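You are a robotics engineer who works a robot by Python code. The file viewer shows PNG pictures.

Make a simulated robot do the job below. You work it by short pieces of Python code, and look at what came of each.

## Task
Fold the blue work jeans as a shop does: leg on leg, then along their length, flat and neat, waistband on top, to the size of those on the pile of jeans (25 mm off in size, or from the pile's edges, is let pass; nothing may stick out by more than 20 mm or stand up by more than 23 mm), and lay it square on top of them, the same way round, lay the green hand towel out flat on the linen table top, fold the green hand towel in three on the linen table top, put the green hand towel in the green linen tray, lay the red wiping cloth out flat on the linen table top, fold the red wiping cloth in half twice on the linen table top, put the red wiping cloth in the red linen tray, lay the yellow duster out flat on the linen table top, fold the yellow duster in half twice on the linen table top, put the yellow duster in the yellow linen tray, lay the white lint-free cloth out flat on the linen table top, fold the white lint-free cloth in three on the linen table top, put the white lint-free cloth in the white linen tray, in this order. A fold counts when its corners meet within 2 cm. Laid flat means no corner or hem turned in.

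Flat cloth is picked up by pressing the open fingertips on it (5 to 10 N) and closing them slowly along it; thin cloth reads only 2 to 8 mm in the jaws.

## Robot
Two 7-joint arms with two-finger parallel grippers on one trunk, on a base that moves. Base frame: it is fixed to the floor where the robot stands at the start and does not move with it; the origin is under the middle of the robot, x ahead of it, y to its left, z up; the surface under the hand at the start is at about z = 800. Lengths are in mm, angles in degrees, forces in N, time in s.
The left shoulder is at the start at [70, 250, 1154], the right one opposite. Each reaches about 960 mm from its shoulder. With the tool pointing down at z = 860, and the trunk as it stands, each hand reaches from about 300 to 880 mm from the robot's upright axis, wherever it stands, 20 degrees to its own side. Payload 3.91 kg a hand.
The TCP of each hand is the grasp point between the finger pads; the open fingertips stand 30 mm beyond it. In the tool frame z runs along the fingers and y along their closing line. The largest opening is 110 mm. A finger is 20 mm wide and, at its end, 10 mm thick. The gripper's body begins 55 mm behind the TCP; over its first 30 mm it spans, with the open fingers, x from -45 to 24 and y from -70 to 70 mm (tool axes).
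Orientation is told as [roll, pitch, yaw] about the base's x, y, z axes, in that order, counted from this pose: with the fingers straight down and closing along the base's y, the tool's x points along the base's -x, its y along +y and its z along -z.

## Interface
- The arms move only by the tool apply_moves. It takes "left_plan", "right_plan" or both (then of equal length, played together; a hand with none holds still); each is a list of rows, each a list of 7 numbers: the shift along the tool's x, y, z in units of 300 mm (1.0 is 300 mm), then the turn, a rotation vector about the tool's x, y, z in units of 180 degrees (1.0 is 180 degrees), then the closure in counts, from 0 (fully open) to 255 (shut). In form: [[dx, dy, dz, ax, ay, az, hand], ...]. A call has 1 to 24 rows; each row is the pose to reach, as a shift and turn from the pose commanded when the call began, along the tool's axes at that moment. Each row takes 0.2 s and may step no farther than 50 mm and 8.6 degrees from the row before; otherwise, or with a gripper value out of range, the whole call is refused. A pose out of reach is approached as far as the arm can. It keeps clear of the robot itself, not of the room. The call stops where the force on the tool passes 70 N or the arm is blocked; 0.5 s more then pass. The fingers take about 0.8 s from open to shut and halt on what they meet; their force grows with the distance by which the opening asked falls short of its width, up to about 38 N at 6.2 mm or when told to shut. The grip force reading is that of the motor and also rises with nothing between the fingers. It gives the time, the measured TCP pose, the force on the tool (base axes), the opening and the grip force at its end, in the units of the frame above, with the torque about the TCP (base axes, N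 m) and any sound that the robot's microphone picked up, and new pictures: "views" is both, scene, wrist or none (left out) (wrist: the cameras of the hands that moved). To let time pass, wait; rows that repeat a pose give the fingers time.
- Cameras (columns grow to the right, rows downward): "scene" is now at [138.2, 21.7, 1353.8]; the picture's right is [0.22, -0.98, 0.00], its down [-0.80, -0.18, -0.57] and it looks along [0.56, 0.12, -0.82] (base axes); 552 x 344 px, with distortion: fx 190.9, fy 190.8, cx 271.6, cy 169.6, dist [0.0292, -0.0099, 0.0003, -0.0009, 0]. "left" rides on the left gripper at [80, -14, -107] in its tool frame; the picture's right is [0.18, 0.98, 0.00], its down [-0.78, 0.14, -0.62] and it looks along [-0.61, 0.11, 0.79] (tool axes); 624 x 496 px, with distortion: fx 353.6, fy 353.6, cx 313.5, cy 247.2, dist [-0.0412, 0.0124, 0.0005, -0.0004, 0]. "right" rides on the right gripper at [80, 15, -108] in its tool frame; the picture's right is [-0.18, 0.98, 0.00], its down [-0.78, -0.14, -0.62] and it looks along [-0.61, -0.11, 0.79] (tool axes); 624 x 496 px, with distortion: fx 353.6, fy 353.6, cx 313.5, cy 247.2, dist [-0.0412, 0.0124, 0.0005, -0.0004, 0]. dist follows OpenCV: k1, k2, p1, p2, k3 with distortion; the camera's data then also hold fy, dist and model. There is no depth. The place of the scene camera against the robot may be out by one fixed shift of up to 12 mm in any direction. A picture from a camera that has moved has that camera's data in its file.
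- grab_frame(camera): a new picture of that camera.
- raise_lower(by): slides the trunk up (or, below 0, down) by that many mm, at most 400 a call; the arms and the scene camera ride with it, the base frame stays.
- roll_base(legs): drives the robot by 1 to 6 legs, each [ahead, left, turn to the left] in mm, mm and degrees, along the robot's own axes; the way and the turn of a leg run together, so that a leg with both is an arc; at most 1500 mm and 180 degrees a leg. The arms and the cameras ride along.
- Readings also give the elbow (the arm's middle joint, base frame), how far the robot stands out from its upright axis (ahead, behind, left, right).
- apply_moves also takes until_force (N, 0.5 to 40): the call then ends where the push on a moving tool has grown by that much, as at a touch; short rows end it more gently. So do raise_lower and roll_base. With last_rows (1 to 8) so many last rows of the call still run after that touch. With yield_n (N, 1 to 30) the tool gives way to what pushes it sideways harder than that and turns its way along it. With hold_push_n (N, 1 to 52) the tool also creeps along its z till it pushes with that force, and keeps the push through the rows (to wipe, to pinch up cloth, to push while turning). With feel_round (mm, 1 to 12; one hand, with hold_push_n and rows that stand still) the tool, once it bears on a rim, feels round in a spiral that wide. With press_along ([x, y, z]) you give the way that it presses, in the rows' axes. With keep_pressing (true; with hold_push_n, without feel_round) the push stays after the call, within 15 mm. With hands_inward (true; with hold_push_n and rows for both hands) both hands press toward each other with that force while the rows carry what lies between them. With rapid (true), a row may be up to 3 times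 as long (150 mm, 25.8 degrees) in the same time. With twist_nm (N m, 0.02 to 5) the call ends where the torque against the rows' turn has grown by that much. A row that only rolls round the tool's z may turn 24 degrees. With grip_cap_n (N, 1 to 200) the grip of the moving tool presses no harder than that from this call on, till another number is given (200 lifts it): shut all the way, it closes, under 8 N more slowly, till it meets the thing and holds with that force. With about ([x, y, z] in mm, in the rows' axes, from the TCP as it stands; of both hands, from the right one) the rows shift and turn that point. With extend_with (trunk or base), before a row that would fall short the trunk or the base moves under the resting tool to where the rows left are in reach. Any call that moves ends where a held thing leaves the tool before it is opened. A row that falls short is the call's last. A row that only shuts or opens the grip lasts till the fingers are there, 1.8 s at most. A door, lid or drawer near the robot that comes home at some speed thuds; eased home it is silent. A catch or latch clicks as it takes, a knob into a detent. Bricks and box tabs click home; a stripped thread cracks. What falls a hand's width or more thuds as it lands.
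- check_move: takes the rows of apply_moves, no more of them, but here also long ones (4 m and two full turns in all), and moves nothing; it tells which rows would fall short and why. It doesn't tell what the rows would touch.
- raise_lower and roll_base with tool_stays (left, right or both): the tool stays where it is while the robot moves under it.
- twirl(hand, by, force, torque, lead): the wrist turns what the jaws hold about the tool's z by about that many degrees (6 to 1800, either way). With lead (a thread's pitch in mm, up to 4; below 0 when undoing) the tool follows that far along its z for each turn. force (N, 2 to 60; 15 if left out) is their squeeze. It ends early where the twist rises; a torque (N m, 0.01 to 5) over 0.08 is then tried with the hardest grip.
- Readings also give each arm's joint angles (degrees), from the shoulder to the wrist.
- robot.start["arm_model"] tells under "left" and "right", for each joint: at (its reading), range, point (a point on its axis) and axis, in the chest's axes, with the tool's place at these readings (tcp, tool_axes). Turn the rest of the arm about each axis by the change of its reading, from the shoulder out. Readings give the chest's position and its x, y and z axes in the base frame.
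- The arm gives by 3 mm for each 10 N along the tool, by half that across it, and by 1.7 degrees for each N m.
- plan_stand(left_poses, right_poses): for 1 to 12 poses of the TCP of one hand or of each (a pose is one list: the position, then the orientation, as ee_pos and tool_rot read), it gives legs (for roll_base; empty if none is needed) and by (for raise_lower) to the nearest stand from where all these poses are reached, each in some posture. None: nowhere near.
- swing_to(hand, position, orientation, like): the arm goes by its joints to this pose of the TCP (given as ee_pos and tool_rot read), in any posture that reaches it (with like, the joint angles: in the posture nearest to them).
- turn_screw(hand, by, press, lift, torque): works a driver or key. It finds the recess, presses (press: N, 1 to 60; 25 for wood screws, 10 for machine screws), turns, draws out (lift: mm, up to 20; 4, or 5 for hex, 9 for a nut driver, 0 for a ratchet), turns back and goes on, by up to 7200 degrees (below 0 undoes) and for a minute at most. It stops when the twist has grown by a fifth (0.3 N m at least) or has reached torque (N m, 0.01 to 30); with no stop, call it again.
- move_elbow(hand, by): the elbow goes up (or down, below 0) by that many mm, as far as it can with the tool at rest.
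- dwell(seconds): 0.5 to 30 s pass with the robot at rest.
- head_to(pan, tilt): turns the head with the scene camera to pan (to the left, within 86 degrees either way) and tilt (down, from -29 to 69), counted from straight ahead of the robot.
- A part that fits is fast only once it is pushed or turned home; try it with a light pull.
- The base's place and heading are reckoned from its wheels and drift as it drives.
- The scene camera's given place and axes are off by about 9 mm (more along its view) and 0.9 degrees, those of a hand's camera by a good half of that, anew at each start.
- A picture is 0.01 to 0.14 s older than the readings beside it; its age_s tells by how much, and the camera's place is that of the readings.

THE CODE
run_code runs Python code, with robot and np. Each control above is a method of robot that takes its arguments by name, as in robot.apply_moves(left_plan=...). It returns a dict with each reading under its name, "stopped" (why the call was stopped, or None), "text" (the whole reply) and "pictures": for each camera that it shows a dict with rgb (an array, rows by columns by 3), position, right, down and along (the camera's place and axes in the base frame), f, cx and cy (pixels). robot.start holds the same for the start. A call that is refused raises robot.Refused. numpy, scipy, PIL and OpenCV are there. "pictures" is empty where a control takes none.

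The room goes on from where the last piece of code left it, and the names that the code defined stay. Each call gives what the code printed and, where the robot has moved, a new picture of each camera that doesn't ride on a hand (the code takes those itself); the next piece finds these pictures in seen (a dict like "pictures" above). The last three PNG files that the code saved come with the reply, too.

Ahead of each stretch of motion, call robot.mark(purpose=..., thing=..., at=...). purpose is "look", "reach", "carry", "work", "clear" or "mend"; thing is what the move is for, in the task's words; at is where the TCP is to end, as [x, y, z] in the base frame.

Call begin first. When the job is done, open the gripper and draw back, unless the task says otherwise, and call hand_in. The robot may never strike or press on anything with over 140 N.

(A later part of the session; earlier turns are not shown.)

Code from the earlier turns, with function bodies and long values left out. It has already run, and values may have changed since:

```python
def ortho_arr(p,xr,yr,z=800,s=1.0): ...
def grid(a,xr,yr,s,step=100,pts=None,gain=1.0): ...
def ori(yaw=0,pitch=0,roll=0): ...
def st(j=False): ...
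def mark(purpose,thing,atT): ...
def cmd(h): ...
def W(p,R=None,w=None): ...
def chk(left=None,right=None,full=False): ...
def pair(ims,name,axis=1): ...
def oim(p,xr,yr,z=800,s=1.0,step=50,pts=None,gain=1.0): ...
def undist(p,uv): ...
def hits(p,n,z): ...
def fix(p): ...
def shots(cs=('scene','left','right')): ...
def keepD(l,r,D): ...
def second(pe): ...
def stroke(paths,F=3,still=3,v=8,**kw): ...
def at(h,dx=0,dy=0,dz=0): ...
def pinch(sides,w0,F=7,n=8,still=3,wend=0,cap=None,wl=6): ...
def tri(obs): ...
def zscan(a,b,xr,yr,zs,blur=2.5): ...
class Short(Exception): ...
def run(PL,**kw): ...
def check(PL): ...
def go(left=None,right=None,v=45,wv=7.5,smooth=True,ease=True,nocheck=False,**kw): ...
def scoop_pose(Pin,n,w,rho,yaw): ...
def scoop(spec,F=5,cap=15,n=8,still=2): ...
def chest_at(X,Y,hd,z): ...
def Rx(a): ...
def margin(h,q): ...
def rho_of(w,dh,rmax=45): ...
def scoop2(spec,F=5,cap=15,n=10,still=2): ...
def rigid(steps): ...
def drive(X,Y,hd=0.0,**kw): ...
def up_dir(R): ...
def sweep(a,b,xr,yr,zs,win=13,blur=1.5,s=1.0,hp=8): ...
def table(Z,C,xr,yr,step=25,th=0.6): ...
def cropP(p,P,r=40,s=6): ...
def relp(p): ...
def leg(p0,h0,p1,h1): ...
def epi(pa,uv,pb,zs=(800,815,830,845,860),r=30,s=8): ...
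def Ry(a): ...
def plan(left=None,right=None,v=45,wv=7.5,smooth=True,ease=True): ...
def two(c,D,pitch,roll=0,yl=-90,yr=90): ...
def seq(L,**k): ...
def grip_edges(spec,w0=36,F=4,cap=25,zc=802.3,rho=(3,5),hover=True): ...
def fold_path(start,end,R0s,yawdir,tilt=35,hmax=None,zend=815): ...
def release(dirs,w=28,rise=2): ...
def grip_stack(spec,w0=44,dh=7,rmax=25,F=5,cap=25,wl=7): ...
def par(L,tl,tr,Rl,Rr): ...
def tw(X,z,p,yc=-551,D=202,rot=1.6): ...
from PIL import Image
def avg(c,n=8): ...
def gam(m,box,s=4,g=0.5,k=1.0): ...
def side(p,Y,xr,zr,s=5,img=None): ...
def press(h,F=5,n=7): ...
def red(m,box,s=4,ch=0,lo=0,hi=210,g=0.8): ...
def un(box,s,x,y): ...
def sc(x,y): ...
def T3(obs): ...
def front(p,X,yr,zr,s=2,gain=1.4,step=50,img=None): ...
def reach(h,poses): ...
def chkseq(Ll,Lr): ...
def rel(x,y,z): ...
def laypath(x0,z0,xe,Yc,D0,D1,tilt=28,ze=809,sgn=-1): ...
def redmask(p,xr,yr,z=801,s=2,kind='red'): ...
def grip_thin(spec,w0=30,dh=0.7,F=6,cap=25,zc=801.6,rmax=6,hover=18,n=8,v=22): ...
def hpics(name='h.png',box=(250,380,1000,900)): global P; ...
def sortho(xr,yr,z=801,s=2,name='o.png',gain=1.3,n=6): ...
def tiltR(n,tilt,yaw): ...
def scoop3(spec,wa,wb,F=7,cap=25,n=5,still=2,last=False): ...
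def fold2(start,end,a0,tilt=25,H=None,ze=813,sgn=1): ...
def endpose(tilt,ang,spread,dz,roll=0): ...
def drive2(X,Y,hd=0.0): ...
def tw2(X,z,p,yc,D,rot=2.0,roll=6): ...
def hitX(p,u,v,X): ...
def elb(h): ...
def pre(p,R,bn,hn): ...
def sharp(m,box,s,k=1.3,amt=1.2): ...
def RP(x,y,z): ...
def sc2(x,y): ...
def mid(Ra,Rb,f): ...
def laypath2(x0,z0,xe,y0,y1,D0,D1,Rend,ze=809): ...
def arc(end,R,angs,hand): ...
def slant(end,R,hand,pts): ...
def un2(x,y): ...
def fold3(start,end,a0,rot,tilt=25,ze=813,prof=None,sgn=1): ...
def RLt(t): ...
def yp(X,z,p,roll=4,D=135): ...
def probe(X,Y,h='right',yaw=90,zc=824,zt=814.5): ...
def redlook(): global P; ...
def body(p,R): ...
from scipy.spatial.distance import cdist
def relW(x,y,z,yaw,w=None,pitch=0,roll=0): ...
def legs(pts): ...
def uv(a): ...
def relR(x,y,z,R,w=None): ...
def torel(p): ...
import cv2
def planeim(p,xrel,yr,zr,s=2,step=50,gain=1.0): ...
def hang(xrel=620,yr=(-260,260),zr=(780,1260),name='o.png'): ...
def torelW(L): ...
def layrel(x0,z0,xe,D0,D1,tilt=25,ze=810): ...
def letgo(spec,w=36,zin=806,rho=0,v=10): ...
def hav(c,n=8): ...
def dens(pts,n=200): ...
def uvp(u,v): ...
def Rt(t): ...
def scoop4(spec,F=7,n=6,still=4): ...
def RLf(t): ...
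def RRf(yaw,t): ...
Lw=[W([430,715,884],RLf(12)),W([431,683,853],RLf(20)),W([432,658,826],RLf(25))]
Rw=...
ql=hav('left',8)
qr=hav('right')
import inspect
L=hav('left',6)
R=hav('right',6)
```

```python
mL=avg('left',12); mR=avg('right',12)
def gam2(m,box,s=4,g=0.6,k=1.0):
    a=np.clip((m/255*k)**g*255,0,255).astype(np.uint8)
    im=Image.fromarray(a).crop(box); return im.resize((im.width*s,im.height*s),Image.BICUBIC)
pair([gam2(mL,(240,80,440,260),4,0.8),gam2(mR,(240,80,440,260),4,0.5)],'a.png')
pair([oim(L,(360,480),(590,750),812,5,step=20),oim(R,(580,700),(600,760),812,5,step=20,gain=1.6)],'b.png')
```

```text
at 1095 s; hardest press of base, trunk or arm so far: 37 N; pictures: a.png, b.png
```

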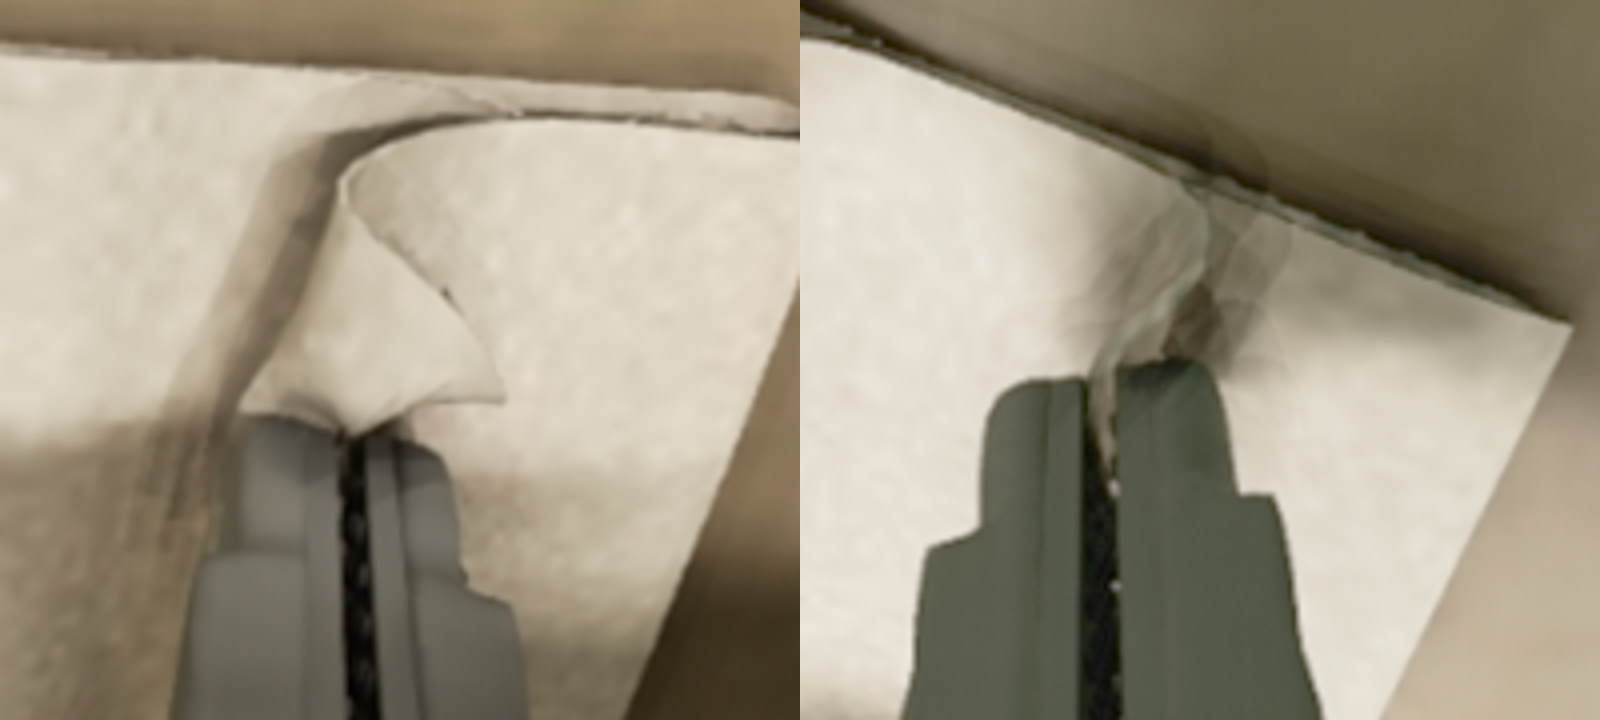

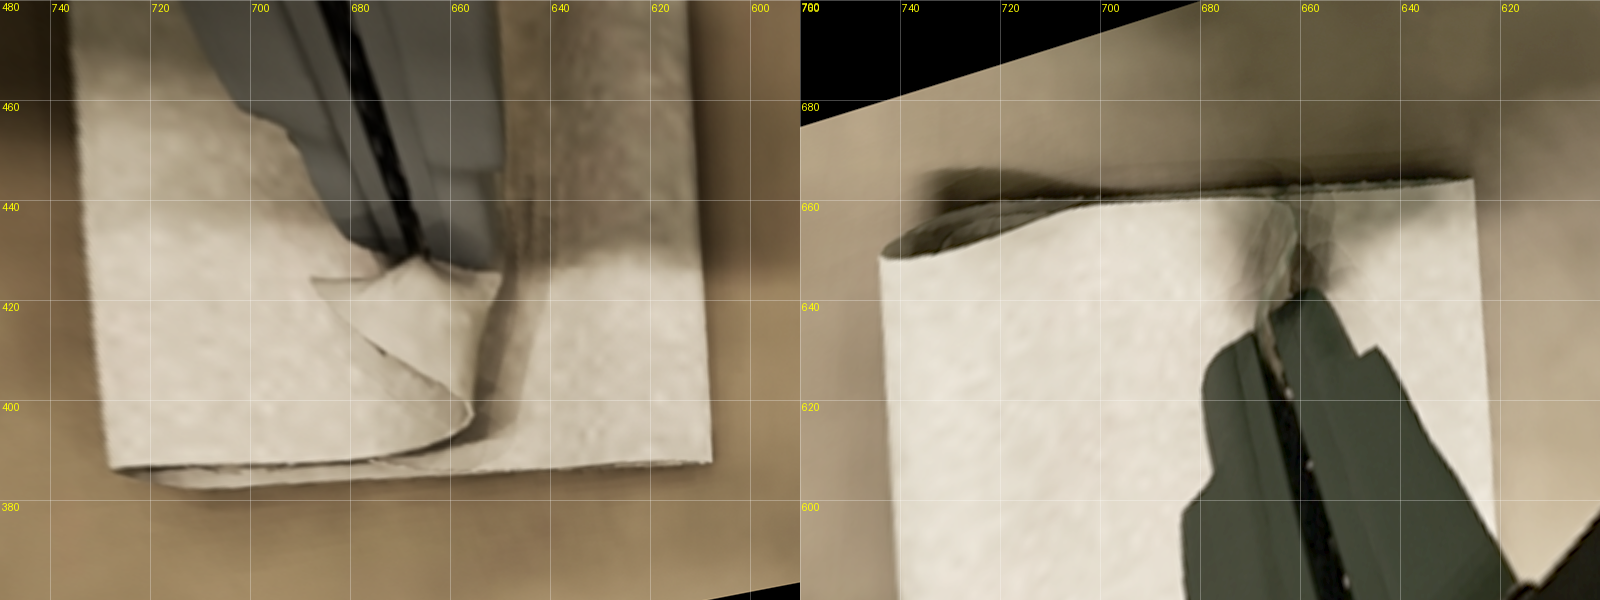

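```python
mark('work','white lint-free cloth',[433,640,842])
go(left=[W([433,640,812.5],RLf(25))],right=[W([634,643,812],RRf(206,25))],v=14,grip_cap_n=200)
st()
L=hav('left',6); R=hav('right',6)
pair([gam2(L['rgb'],(200,60,480,280),3,0.8),gam2(R['rgb'],(200,60,480,280),3,0.5)],'a.png')
pair([oim(L,(360,480),(590,750),806,5,step=20),oim(R,(580,700),(600,760),806,5,step=20,gain=1.6)],'b.png')
```

```text
L tip [431.3 639.6 812.8] ypr [ 2.3  0.3 24.9] F [ 1.9  1.2 -0.3] w 1.4 gf 38.3 
R tip [633.6 643.1 812.3] ypr [-153.9    0.2  -24.8] F [-1.9  0.7 -0.1] w 1.8 gf 37.6 
["left joints allow a turn about the tool's z of: [260.0, -80.0]", "right joints allow a turn about the tool's z of: [340.0, 0.0]", 'hardest press of base, trunk or arm so far: 37 N', 'stops so far: 1']
at 1096 s; hardest press of base, trunk or arm so far: 37 N; pictures: scene, a.png, b.png
```

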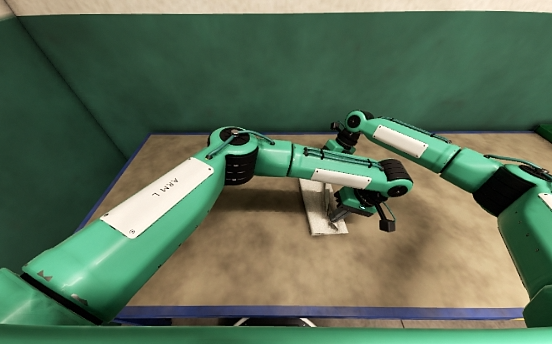

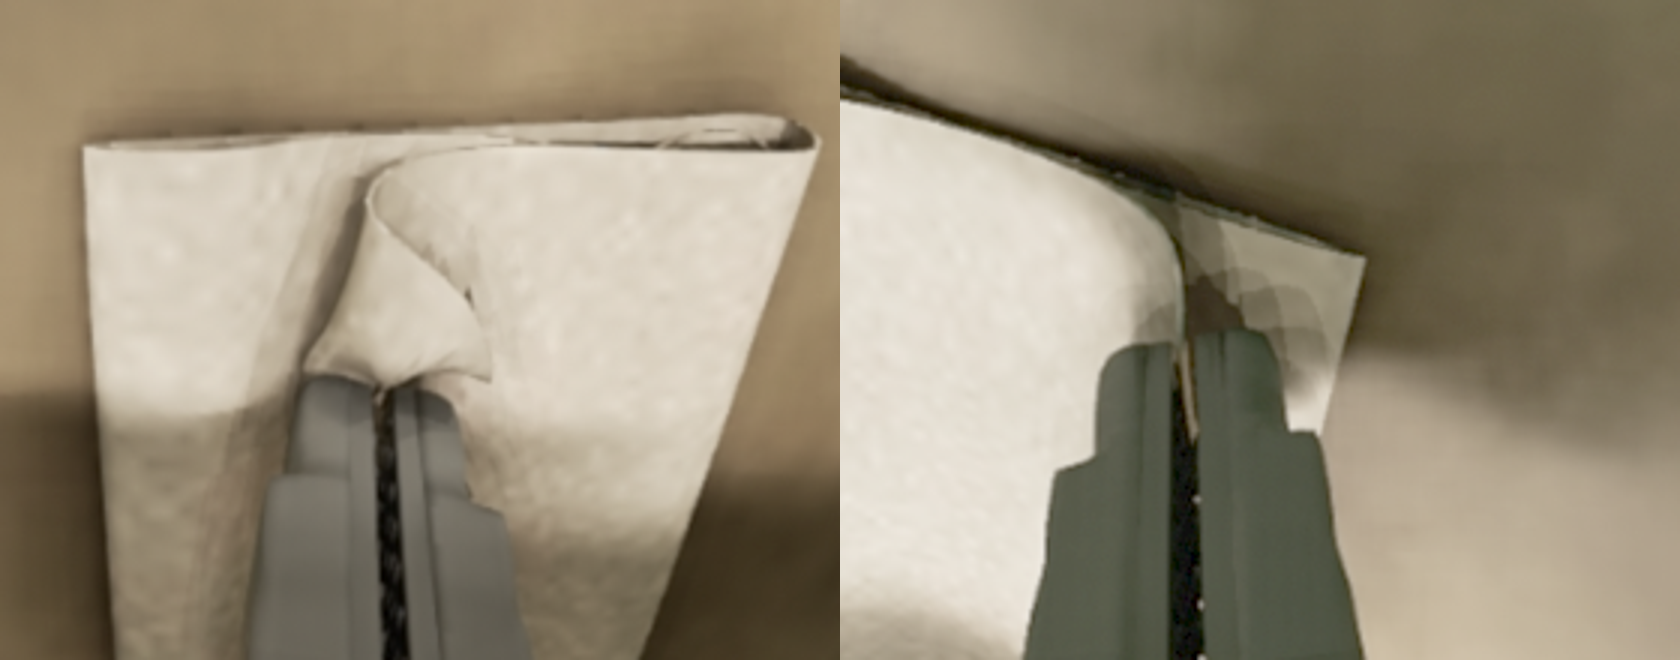

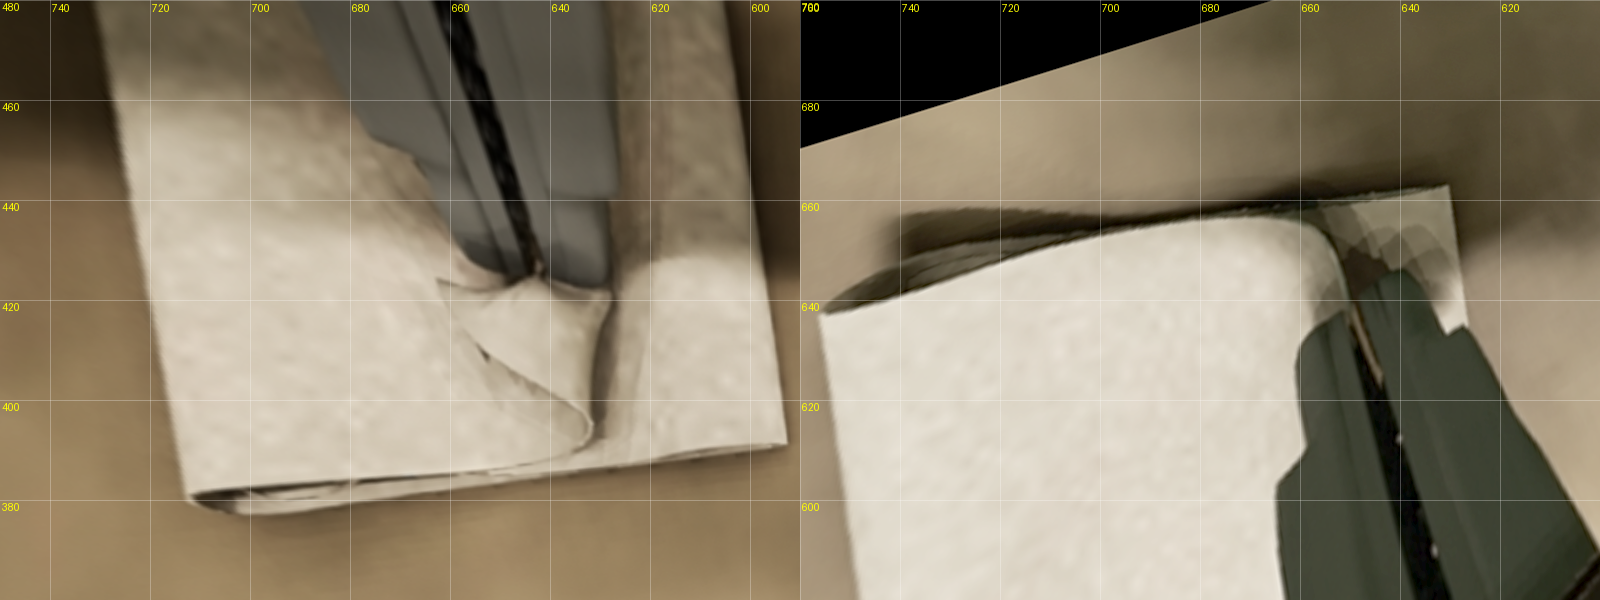

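```python
mark('clear','white lint-free cloth',[431,620,842])
letgo({'left':(uv(-87.3),2.7,25),'right':(uv(296),206,25)},w=44,zin=811,rho=5)
st()
L=hav('left',6); R=hav('right',6)
pair([gam2(L['rgb'],(170,60,490,300),3,0.8),gam2(R['rgb'],(170,60,490,300),3,0.5)],'a.png')
pair([oim(L,(360,480),(570,730),806,5,step=20),oim(R,(580,700),(600,760),806,5,step=20,gain=1.6)],'b.png')
```

```text
L tip [432.  618.5 808.7] ypr [ 2.6 -0.3  5.1] F [ 0.1 -0.2  0.7] w 43.6 gf 0.0 
R tip [643.1 625.1 810.1] ypr [-1.542e+02 -1.000e-01 -5.400e+00] F [0.5 0.4 0.4] w 43.9 gf 0.1 
["left joints allow a turn about the tool's z of: [260.0, -80.0]", "right joints allow a turn about the tool's z of: [330.0, -10.0]", 'hardest press of base, trunk or arm so far: 37 N', 'stops so far: 1']
at 1098 s; hardest press of base, trunk or arm so far: 37 N; pictures: scene, a.png, b.png
```

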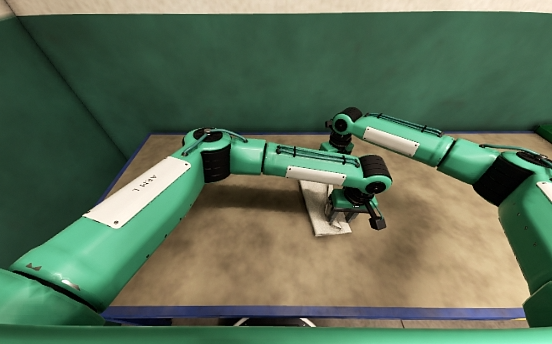

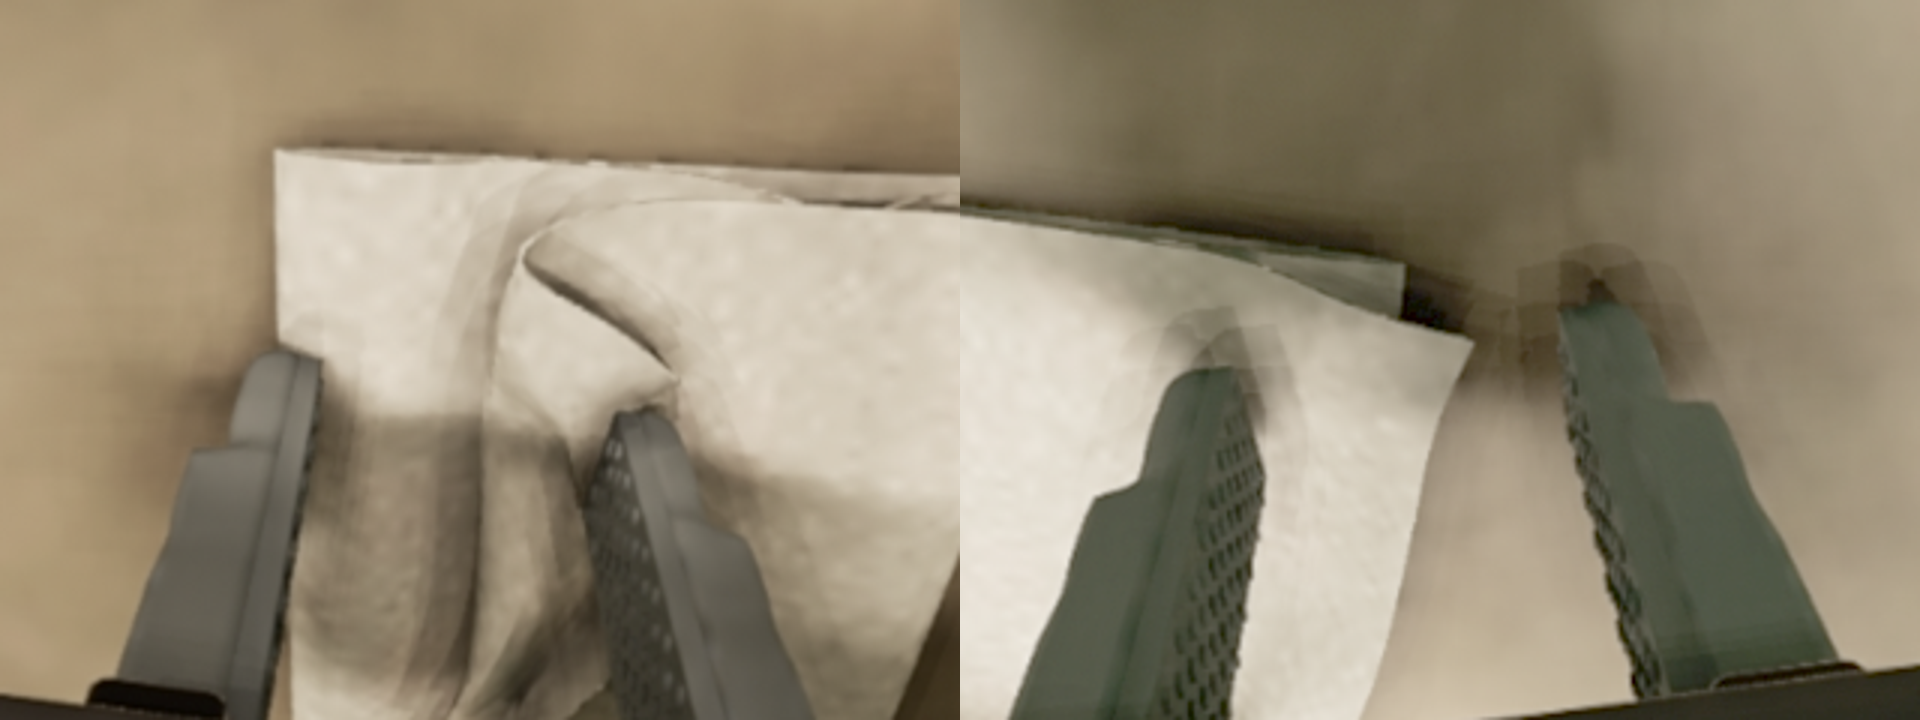

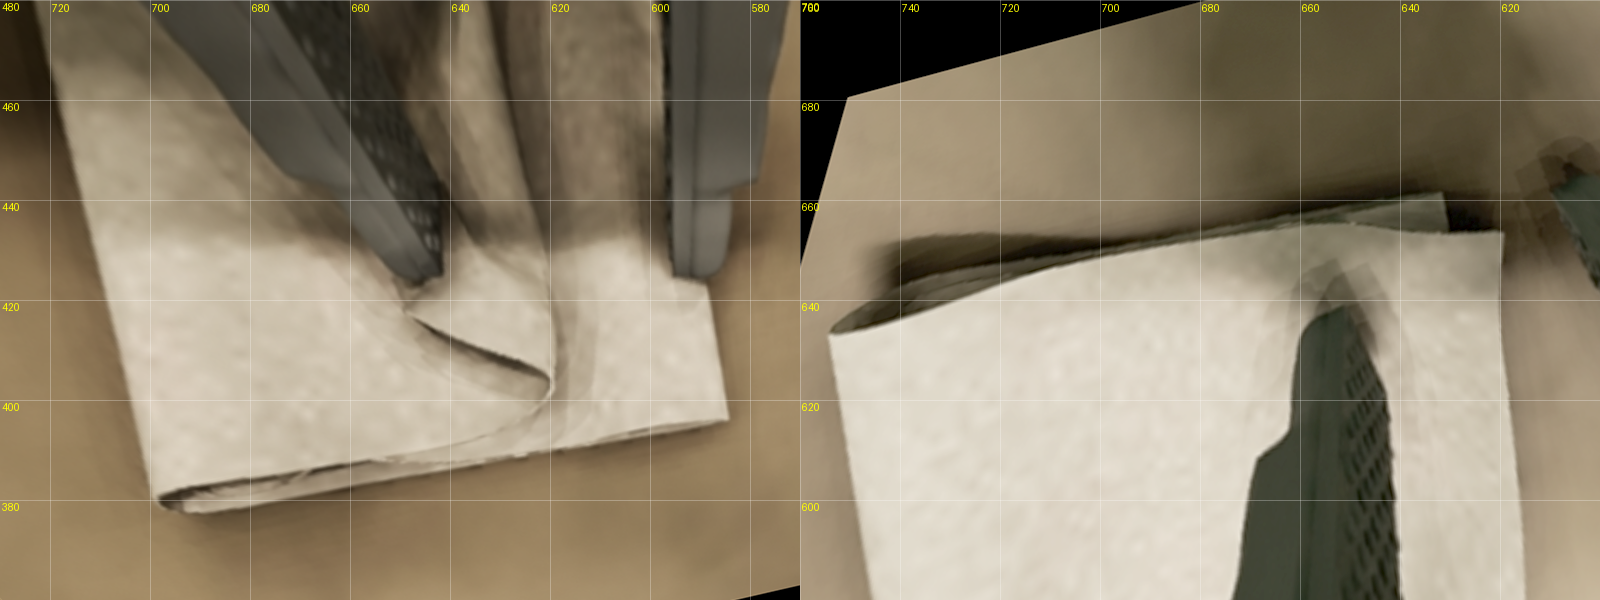

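```python
mark('clear','white lint-free cloth',[432,632,862])
Rl=cmd('left')[1]
go(left=[W(at('left',0,2,12),Rl),W(at('left',0,14,24),Rl)],v=14)
st()
L=hav('left',6)
pair([gam2(L['rgb'],(150,60,510,330),3,0.8),oim(L,(360,520),(570,730),806,5,step=20)],'a.png')
q=sortho((330,730),(540,820),z=803,s=2,name='b.png',gain=1.1)
```

```text
L tip [432.6 633.4 832.7] ypr [ 2.6 -0.3  5.1] F [-0.7 -0.4  0.6] w 43.6 gf 0.1 
R tip [643.1 625.1 810.1] ypr [-1.542e+02 -1.000e-01 -5.400e+00] F [ 0.4  0.2 -0.1] w 43.9 gf 0.1 
["left joints allow a turn about the tool's z of: [260.0, -80.0]", 'hardest press of base, trunk or arm so far: 37 N', 'stops so far: 1']
at 1099 s; hardest press of base, trunk or arm so far: 37 N; pictures: scene, a.png, b.png
```

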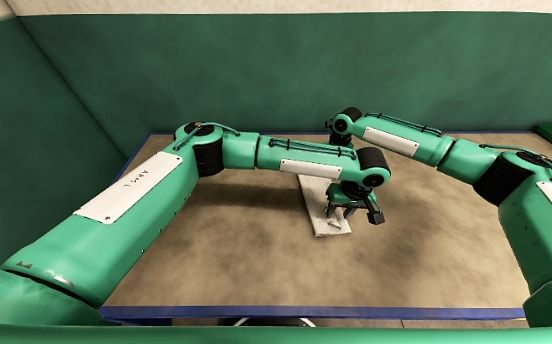

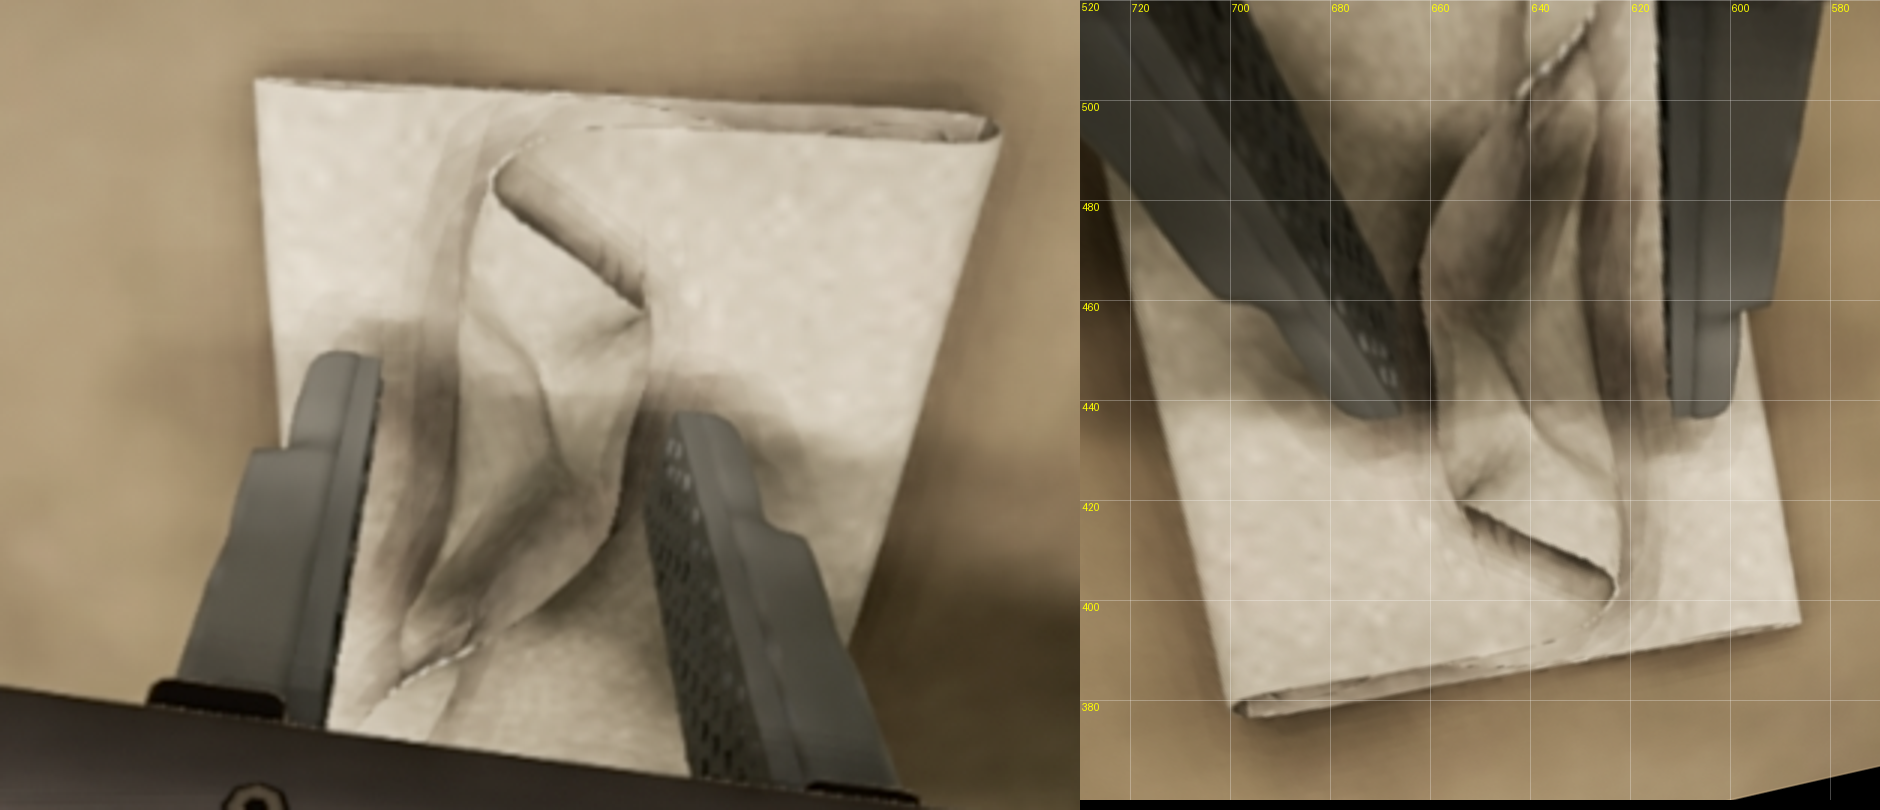

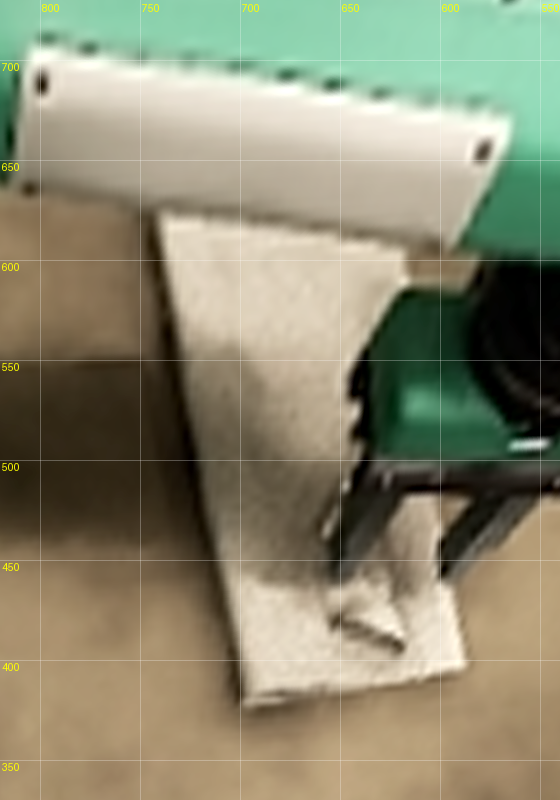

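```python
L1=L
def inner(P,w,rho,yaw=2.7,n=None):
    t,R=scoop_pose(P,uv(yaw-90) if n is None else n,w,rho,yaw); return W(t,R,w)
mark('mend','white lint-free cloth',[466,640,852])
Rr=ori(190)
go(left=[inner([450,672,832],60,-2),inner([462,682,828],74,-7),inner([466,684,822],80,-10)],
   right=[W([638,632,826],cmd('right')[1],44),W([605,668,828],ori(195),44),W([590,678,812],Rr,44)],v=22)
st()
L=hav('left',6); R=hav('right',6)
pair([gam2(L['rgb'],(120,60,480,330),3,0.8),oim(L,(360,520),(570,730),806,5,step=20)],'a.png')
pair([gam2(R['rgb'],(120,0,520,330),2,0.6),oim(R,(520,700),(590,770),806,4,step=20,gain=1.4)],'b.png')
```

```text
L tip [468.1 643.2 828. ] ypr [ 3.   0.4 -9.9] F [-0.  -0.1 -0.1] w 79.5 gf 0.0 
R tip [589.7 680.3 810.6] ypr [-170.     0.2   -0.2] F [ 1.   0.4 -0.5] w 43.9 gf 0.1 
["left joints allow a turn about the tool's z of: [160.0, -100.0]", "right joints allow a turn about the tool's z of: [310.0, -40.0]", 'hardest press of base, trunk or arm so far: 37 N', 'stops so far: 1']
at 1102 s; hardest press of base, trunk or arm so far: 37 N; pictures: scene, a.png, b.png
```

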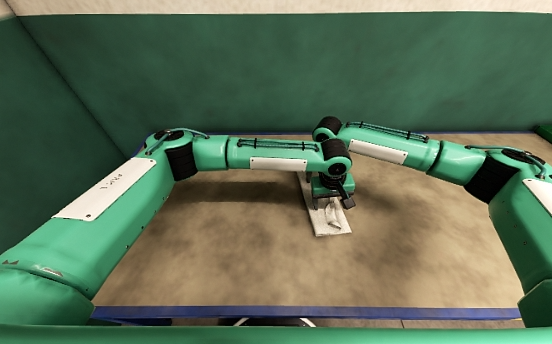

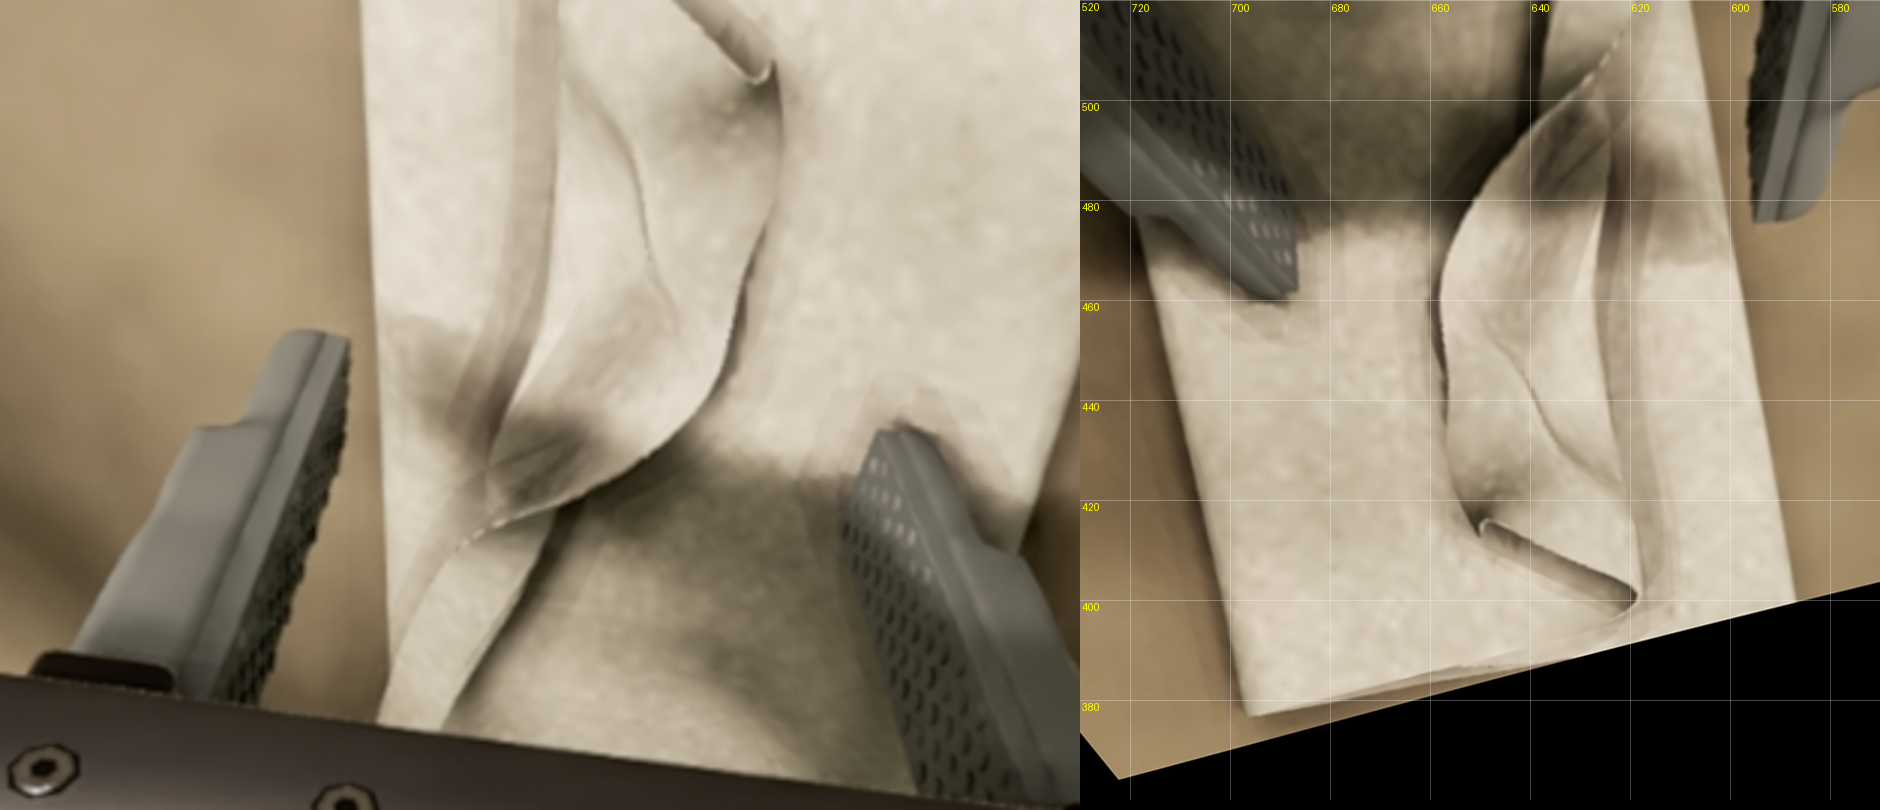

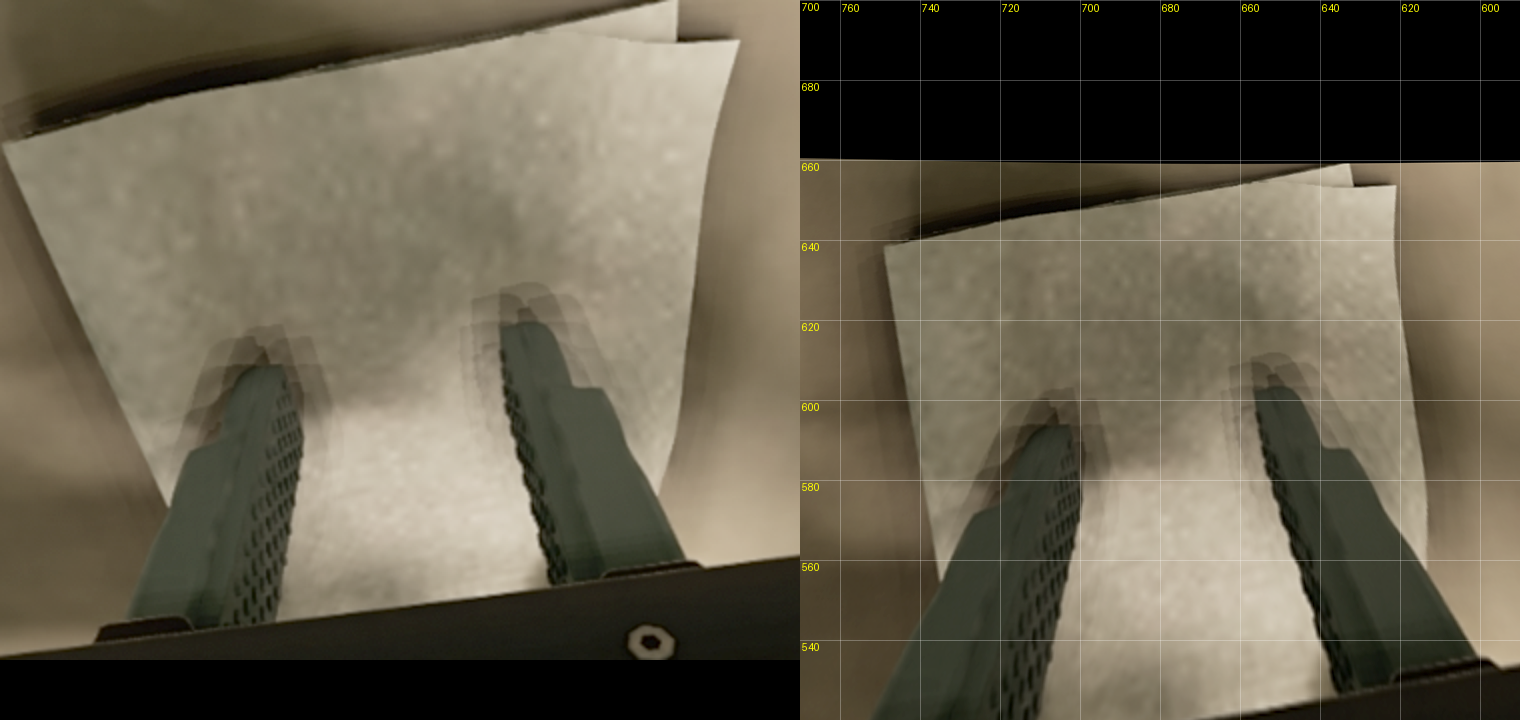

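```python
print(L1['position'],L['position'])
def tri(p,a,q,b,z0=806):
    A=np.array([a[0],a[1],z0],float); B=np.array([b[0],b[1],z0],float)
    d1=A-p['position']; d2=B-q['position']; d1/=np.linalg.norm(d1); d2/=np.linalg.norm(d2)
    M=np.array([[d1@d1,-d1@d2],[d1@d2,-d2@d2]]); r=np.array([(q['position']-p['position'])@d1,(q['position']-p['position'])@d2])
    s,t=np.linalg.solve(M,r); P=p['position']+s*d1; Q=q['position']+t*d2
    return np.round((P+Q)/2,1),round(np.linalg.norm(P-Q),1)
print('apex',tri(L1,(402.5,623),L,(400.5,618.5)))
print('corner',tri(L1,(419.5,654.5),L,(413,650)))
print('fold end',tri(L1,(377.5,699.5),L,(376.5,696)))
ims=[]
for z in (810,816,822):
    a=ortho_arr(L1,(390,520),(600,680),z,6).astype(float).mean(2); b=ortho_arr(L,(390,520),(600,680),z,6).astype(float).mean(2)
    hp=lambda x: np.clip(128+4*(x-cv2.GaussianBlur(x,(0,0),8)),0,255)
    c=np.dstack([hp(a),hp(b),hp(b)]).astype(np.uint8)
    ims.append(grid(c,(390,520),(600,680),6,20))
pair(ims,'a.png')
```

```text
[348.87644455 596.41503443 969.4916008 ] [383.32971795 644.54747805 968.79746911]
apex (array([398.8, 620.7, 818.4]), np.float64(0.9))
corner (array([410.6, 648.7, 824.3]), np.float64(2.4))
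fold end (array([376.4, 693.6, 814.8]), np.float64(1.1))
at 1102 s; hardest press of base, trunk or arm so far: 37 N; pictures: a.png
```

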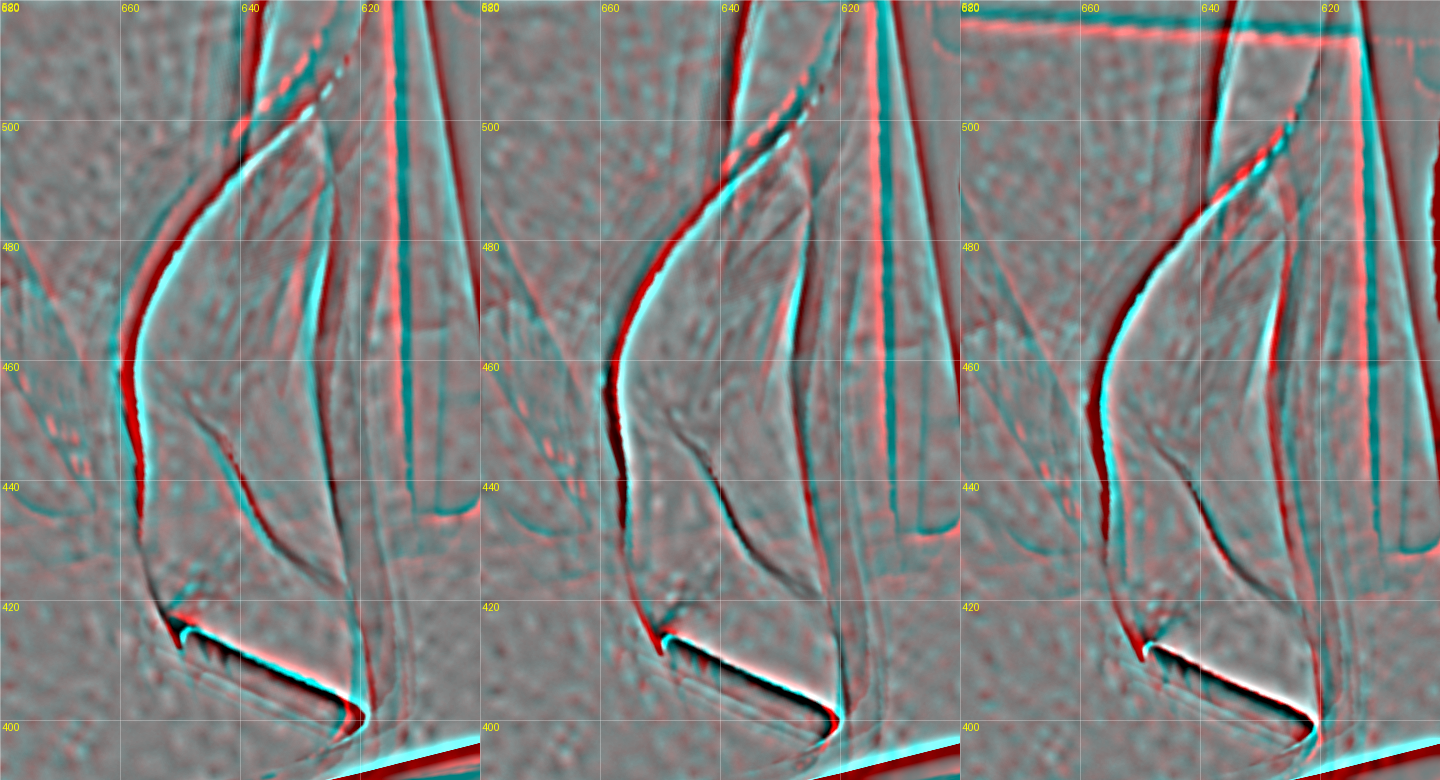

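```python
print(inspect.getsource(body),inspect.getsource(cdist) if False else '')
path=[inner([468,680,812],80,-10,3),inner([468,656,810],80,-10,0),inner([462,639,812.5],80,-10,-8),inner([449,623,816],80,-10,-16),inner([432,607,816],80,-10,-22),inner([418,592,813],80,-10,-24),inner([408,578,813],80,-10,-24)]
br=body(np.array([590,679,802.5]),ori(190))
for w_ in path: print(np.round(w_[0]),round(cdist(body(w_[0],w_[1]),br).min(),1))
chk(left=path)
```

```text
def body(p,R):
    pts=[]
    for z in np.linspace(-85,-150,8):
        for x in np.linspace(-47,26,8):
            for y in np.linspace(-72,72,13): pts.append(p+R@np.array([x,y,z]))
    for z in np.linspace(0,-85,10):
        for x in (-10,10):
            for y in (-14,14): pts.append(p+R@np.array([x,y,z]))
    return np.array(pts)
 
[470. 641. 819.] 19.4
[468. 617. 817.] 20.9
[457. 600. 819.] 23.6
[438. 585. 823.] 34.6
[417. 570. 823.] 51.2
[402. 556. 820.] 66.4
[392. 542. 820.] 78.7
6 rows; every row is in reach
at 1102 s; hardest press of base, trunk or arm so far: 37 N; pictures: scene
```

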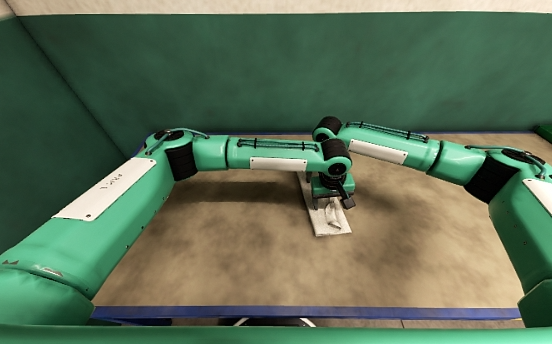

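```python
mark('mend','white lint-free cloth',[392,542,850])
go(left=[path[0]],right=[W([590,679,802],ori(190),44)],v=8)
st()
go(left=path[1:5],v=14,ease=False)
st()
L=hav('left',6)
pair([gam2(L['rgb'],(150,40,560,330),2,0.8),oim(L,(360,520),(560,730),810,5,step=20)],'a.png')
```

```text
L tip [469.6 642.2 820.7] ypr [ 3.  -0.1 -9.9] F [-0.5 -0.   0.8] w 79.5 gf 0.1 
R tip [590.6 676.7 802.9] ypr [-170.     0.     0.2] F [ 1.5 -0.1  0.2] w 43.9 gf 0.0 
["left joints allow a turn about the tool's z of: [160.0, -100.0]", "right joints allow a turn about the tool's z of: [310.0, -40.0]", 'hardest press of base, trunk or arm so far: 37 N', 'stops so far: 1']
L tip [417.9 569.5 821.6] ypr [-22.   -0.1 -10.1] F [ 0.2  0.7 -0.2] w 79.5 gf 0.0 
R tip [590.7 676.5 803. ] ypr [-170.     0.     0.2] F [0.1 0.7 0.6] w 43.9 gf 0.0 
["left joints allow a turn about the tool's z of: [240.0, -110.0]", 'hardest press of base, trunk or arm so far: 37 N', 'stops so far: 1']
at 1104 s; hardest press of base, trunk or arm so far: 37 N; pictures: scene, a.png
```

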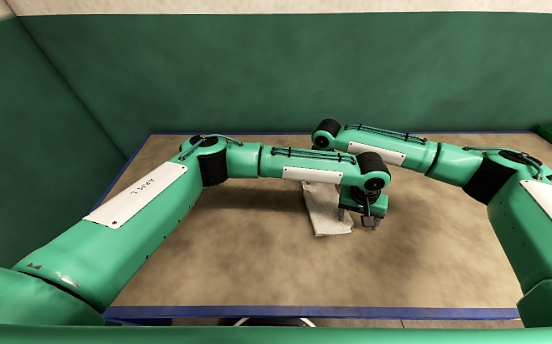

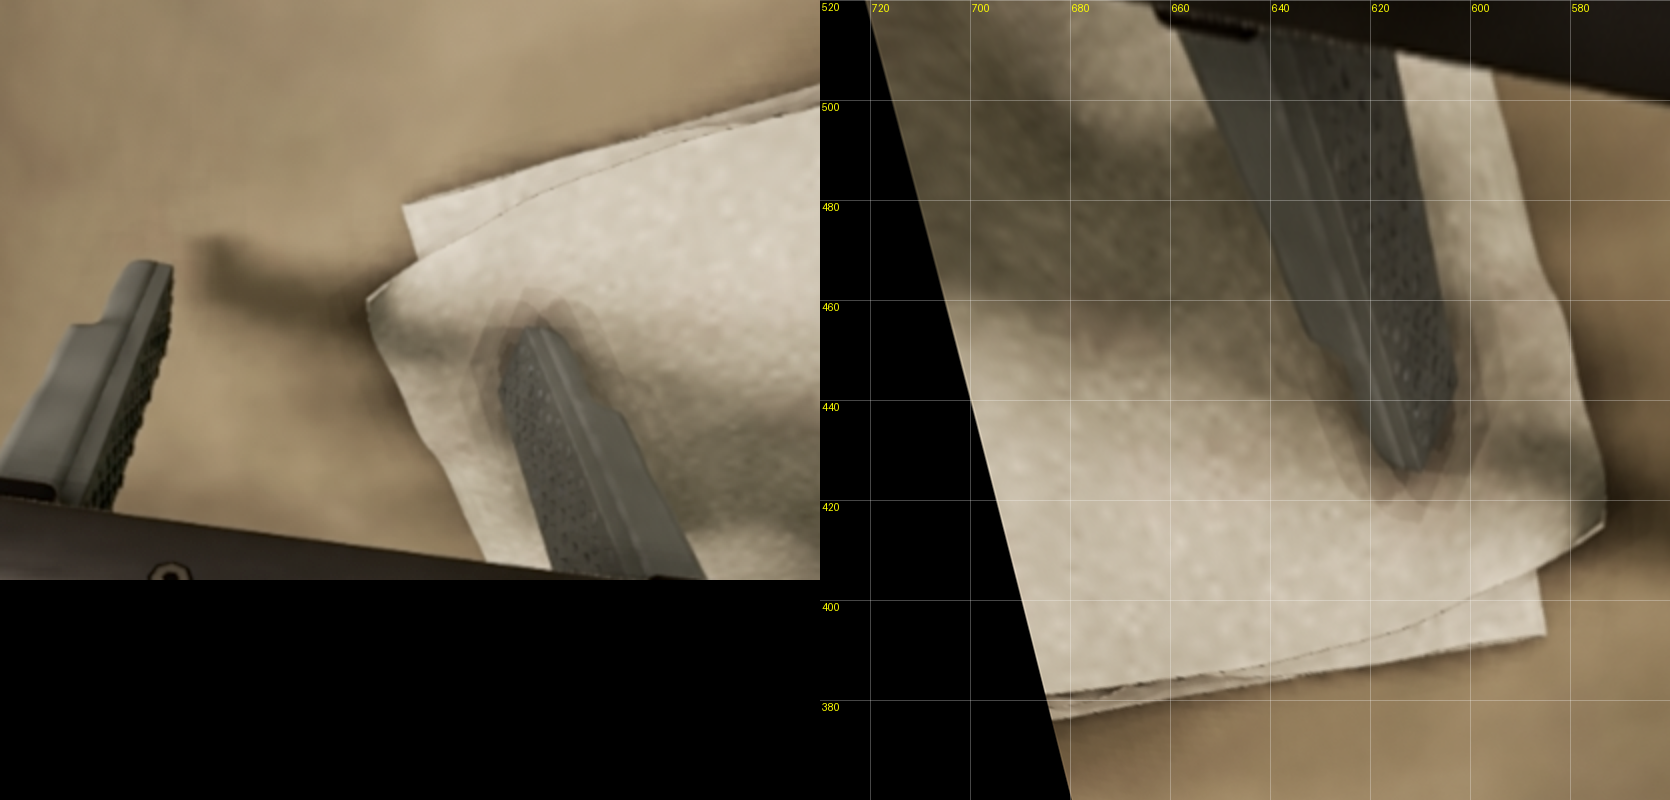

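```python
L2=L
mark('mend','white lint-free cloth',[412,585,880])
go(left=[inner([430,606,830],78,-8,-18),inner([412,622,848],70,0,5)],right=[W([592,676,820],ori(190),44),W([632,650,846],ori(190),60)],v=22)
st()
L=hav('left',6); R=hav('right',6)
pair([gam2(L['rgb'],(150,40,560,330),2,0.8),oim(L,(360,520),(550,730),803,5,step=20)],'a.png')
pair([gam2(R['rgb'],(120,0,520,330),2,0.6),oim(R,(520,700),(590,770),803,5,step=20,gain=1.4)],'b.png')
q=sortho((330,730),(540,820),z=803,s=2,name='c.png',gain=1.1)
```

```text
L tip [415.1 586.5 847. ] ypr [ 4.7 -0.1  0. ] F [0.9 0.4 0.2] w 69.8 gf 0.0 
R tip [630.7 652.5 844.9] ypr [-1.7e+02 -2.0e-01 -1.0e-01] F [ 0.5 -0.2  0. ] w 59.5 gf 0.1 
["left joints allow a turn about the tool's z of: [270.0, -70.0]", "right joints allow a turn about the tool's z of: [310.0, -30.0]", 'hardest press of base, trunk or arm so far: 37 N', 'stops so far: 1']
at 1106 s; hardest press of base, trunk or arm so far: 37 N; pictures: scene, a.png, b.png, c.png
```

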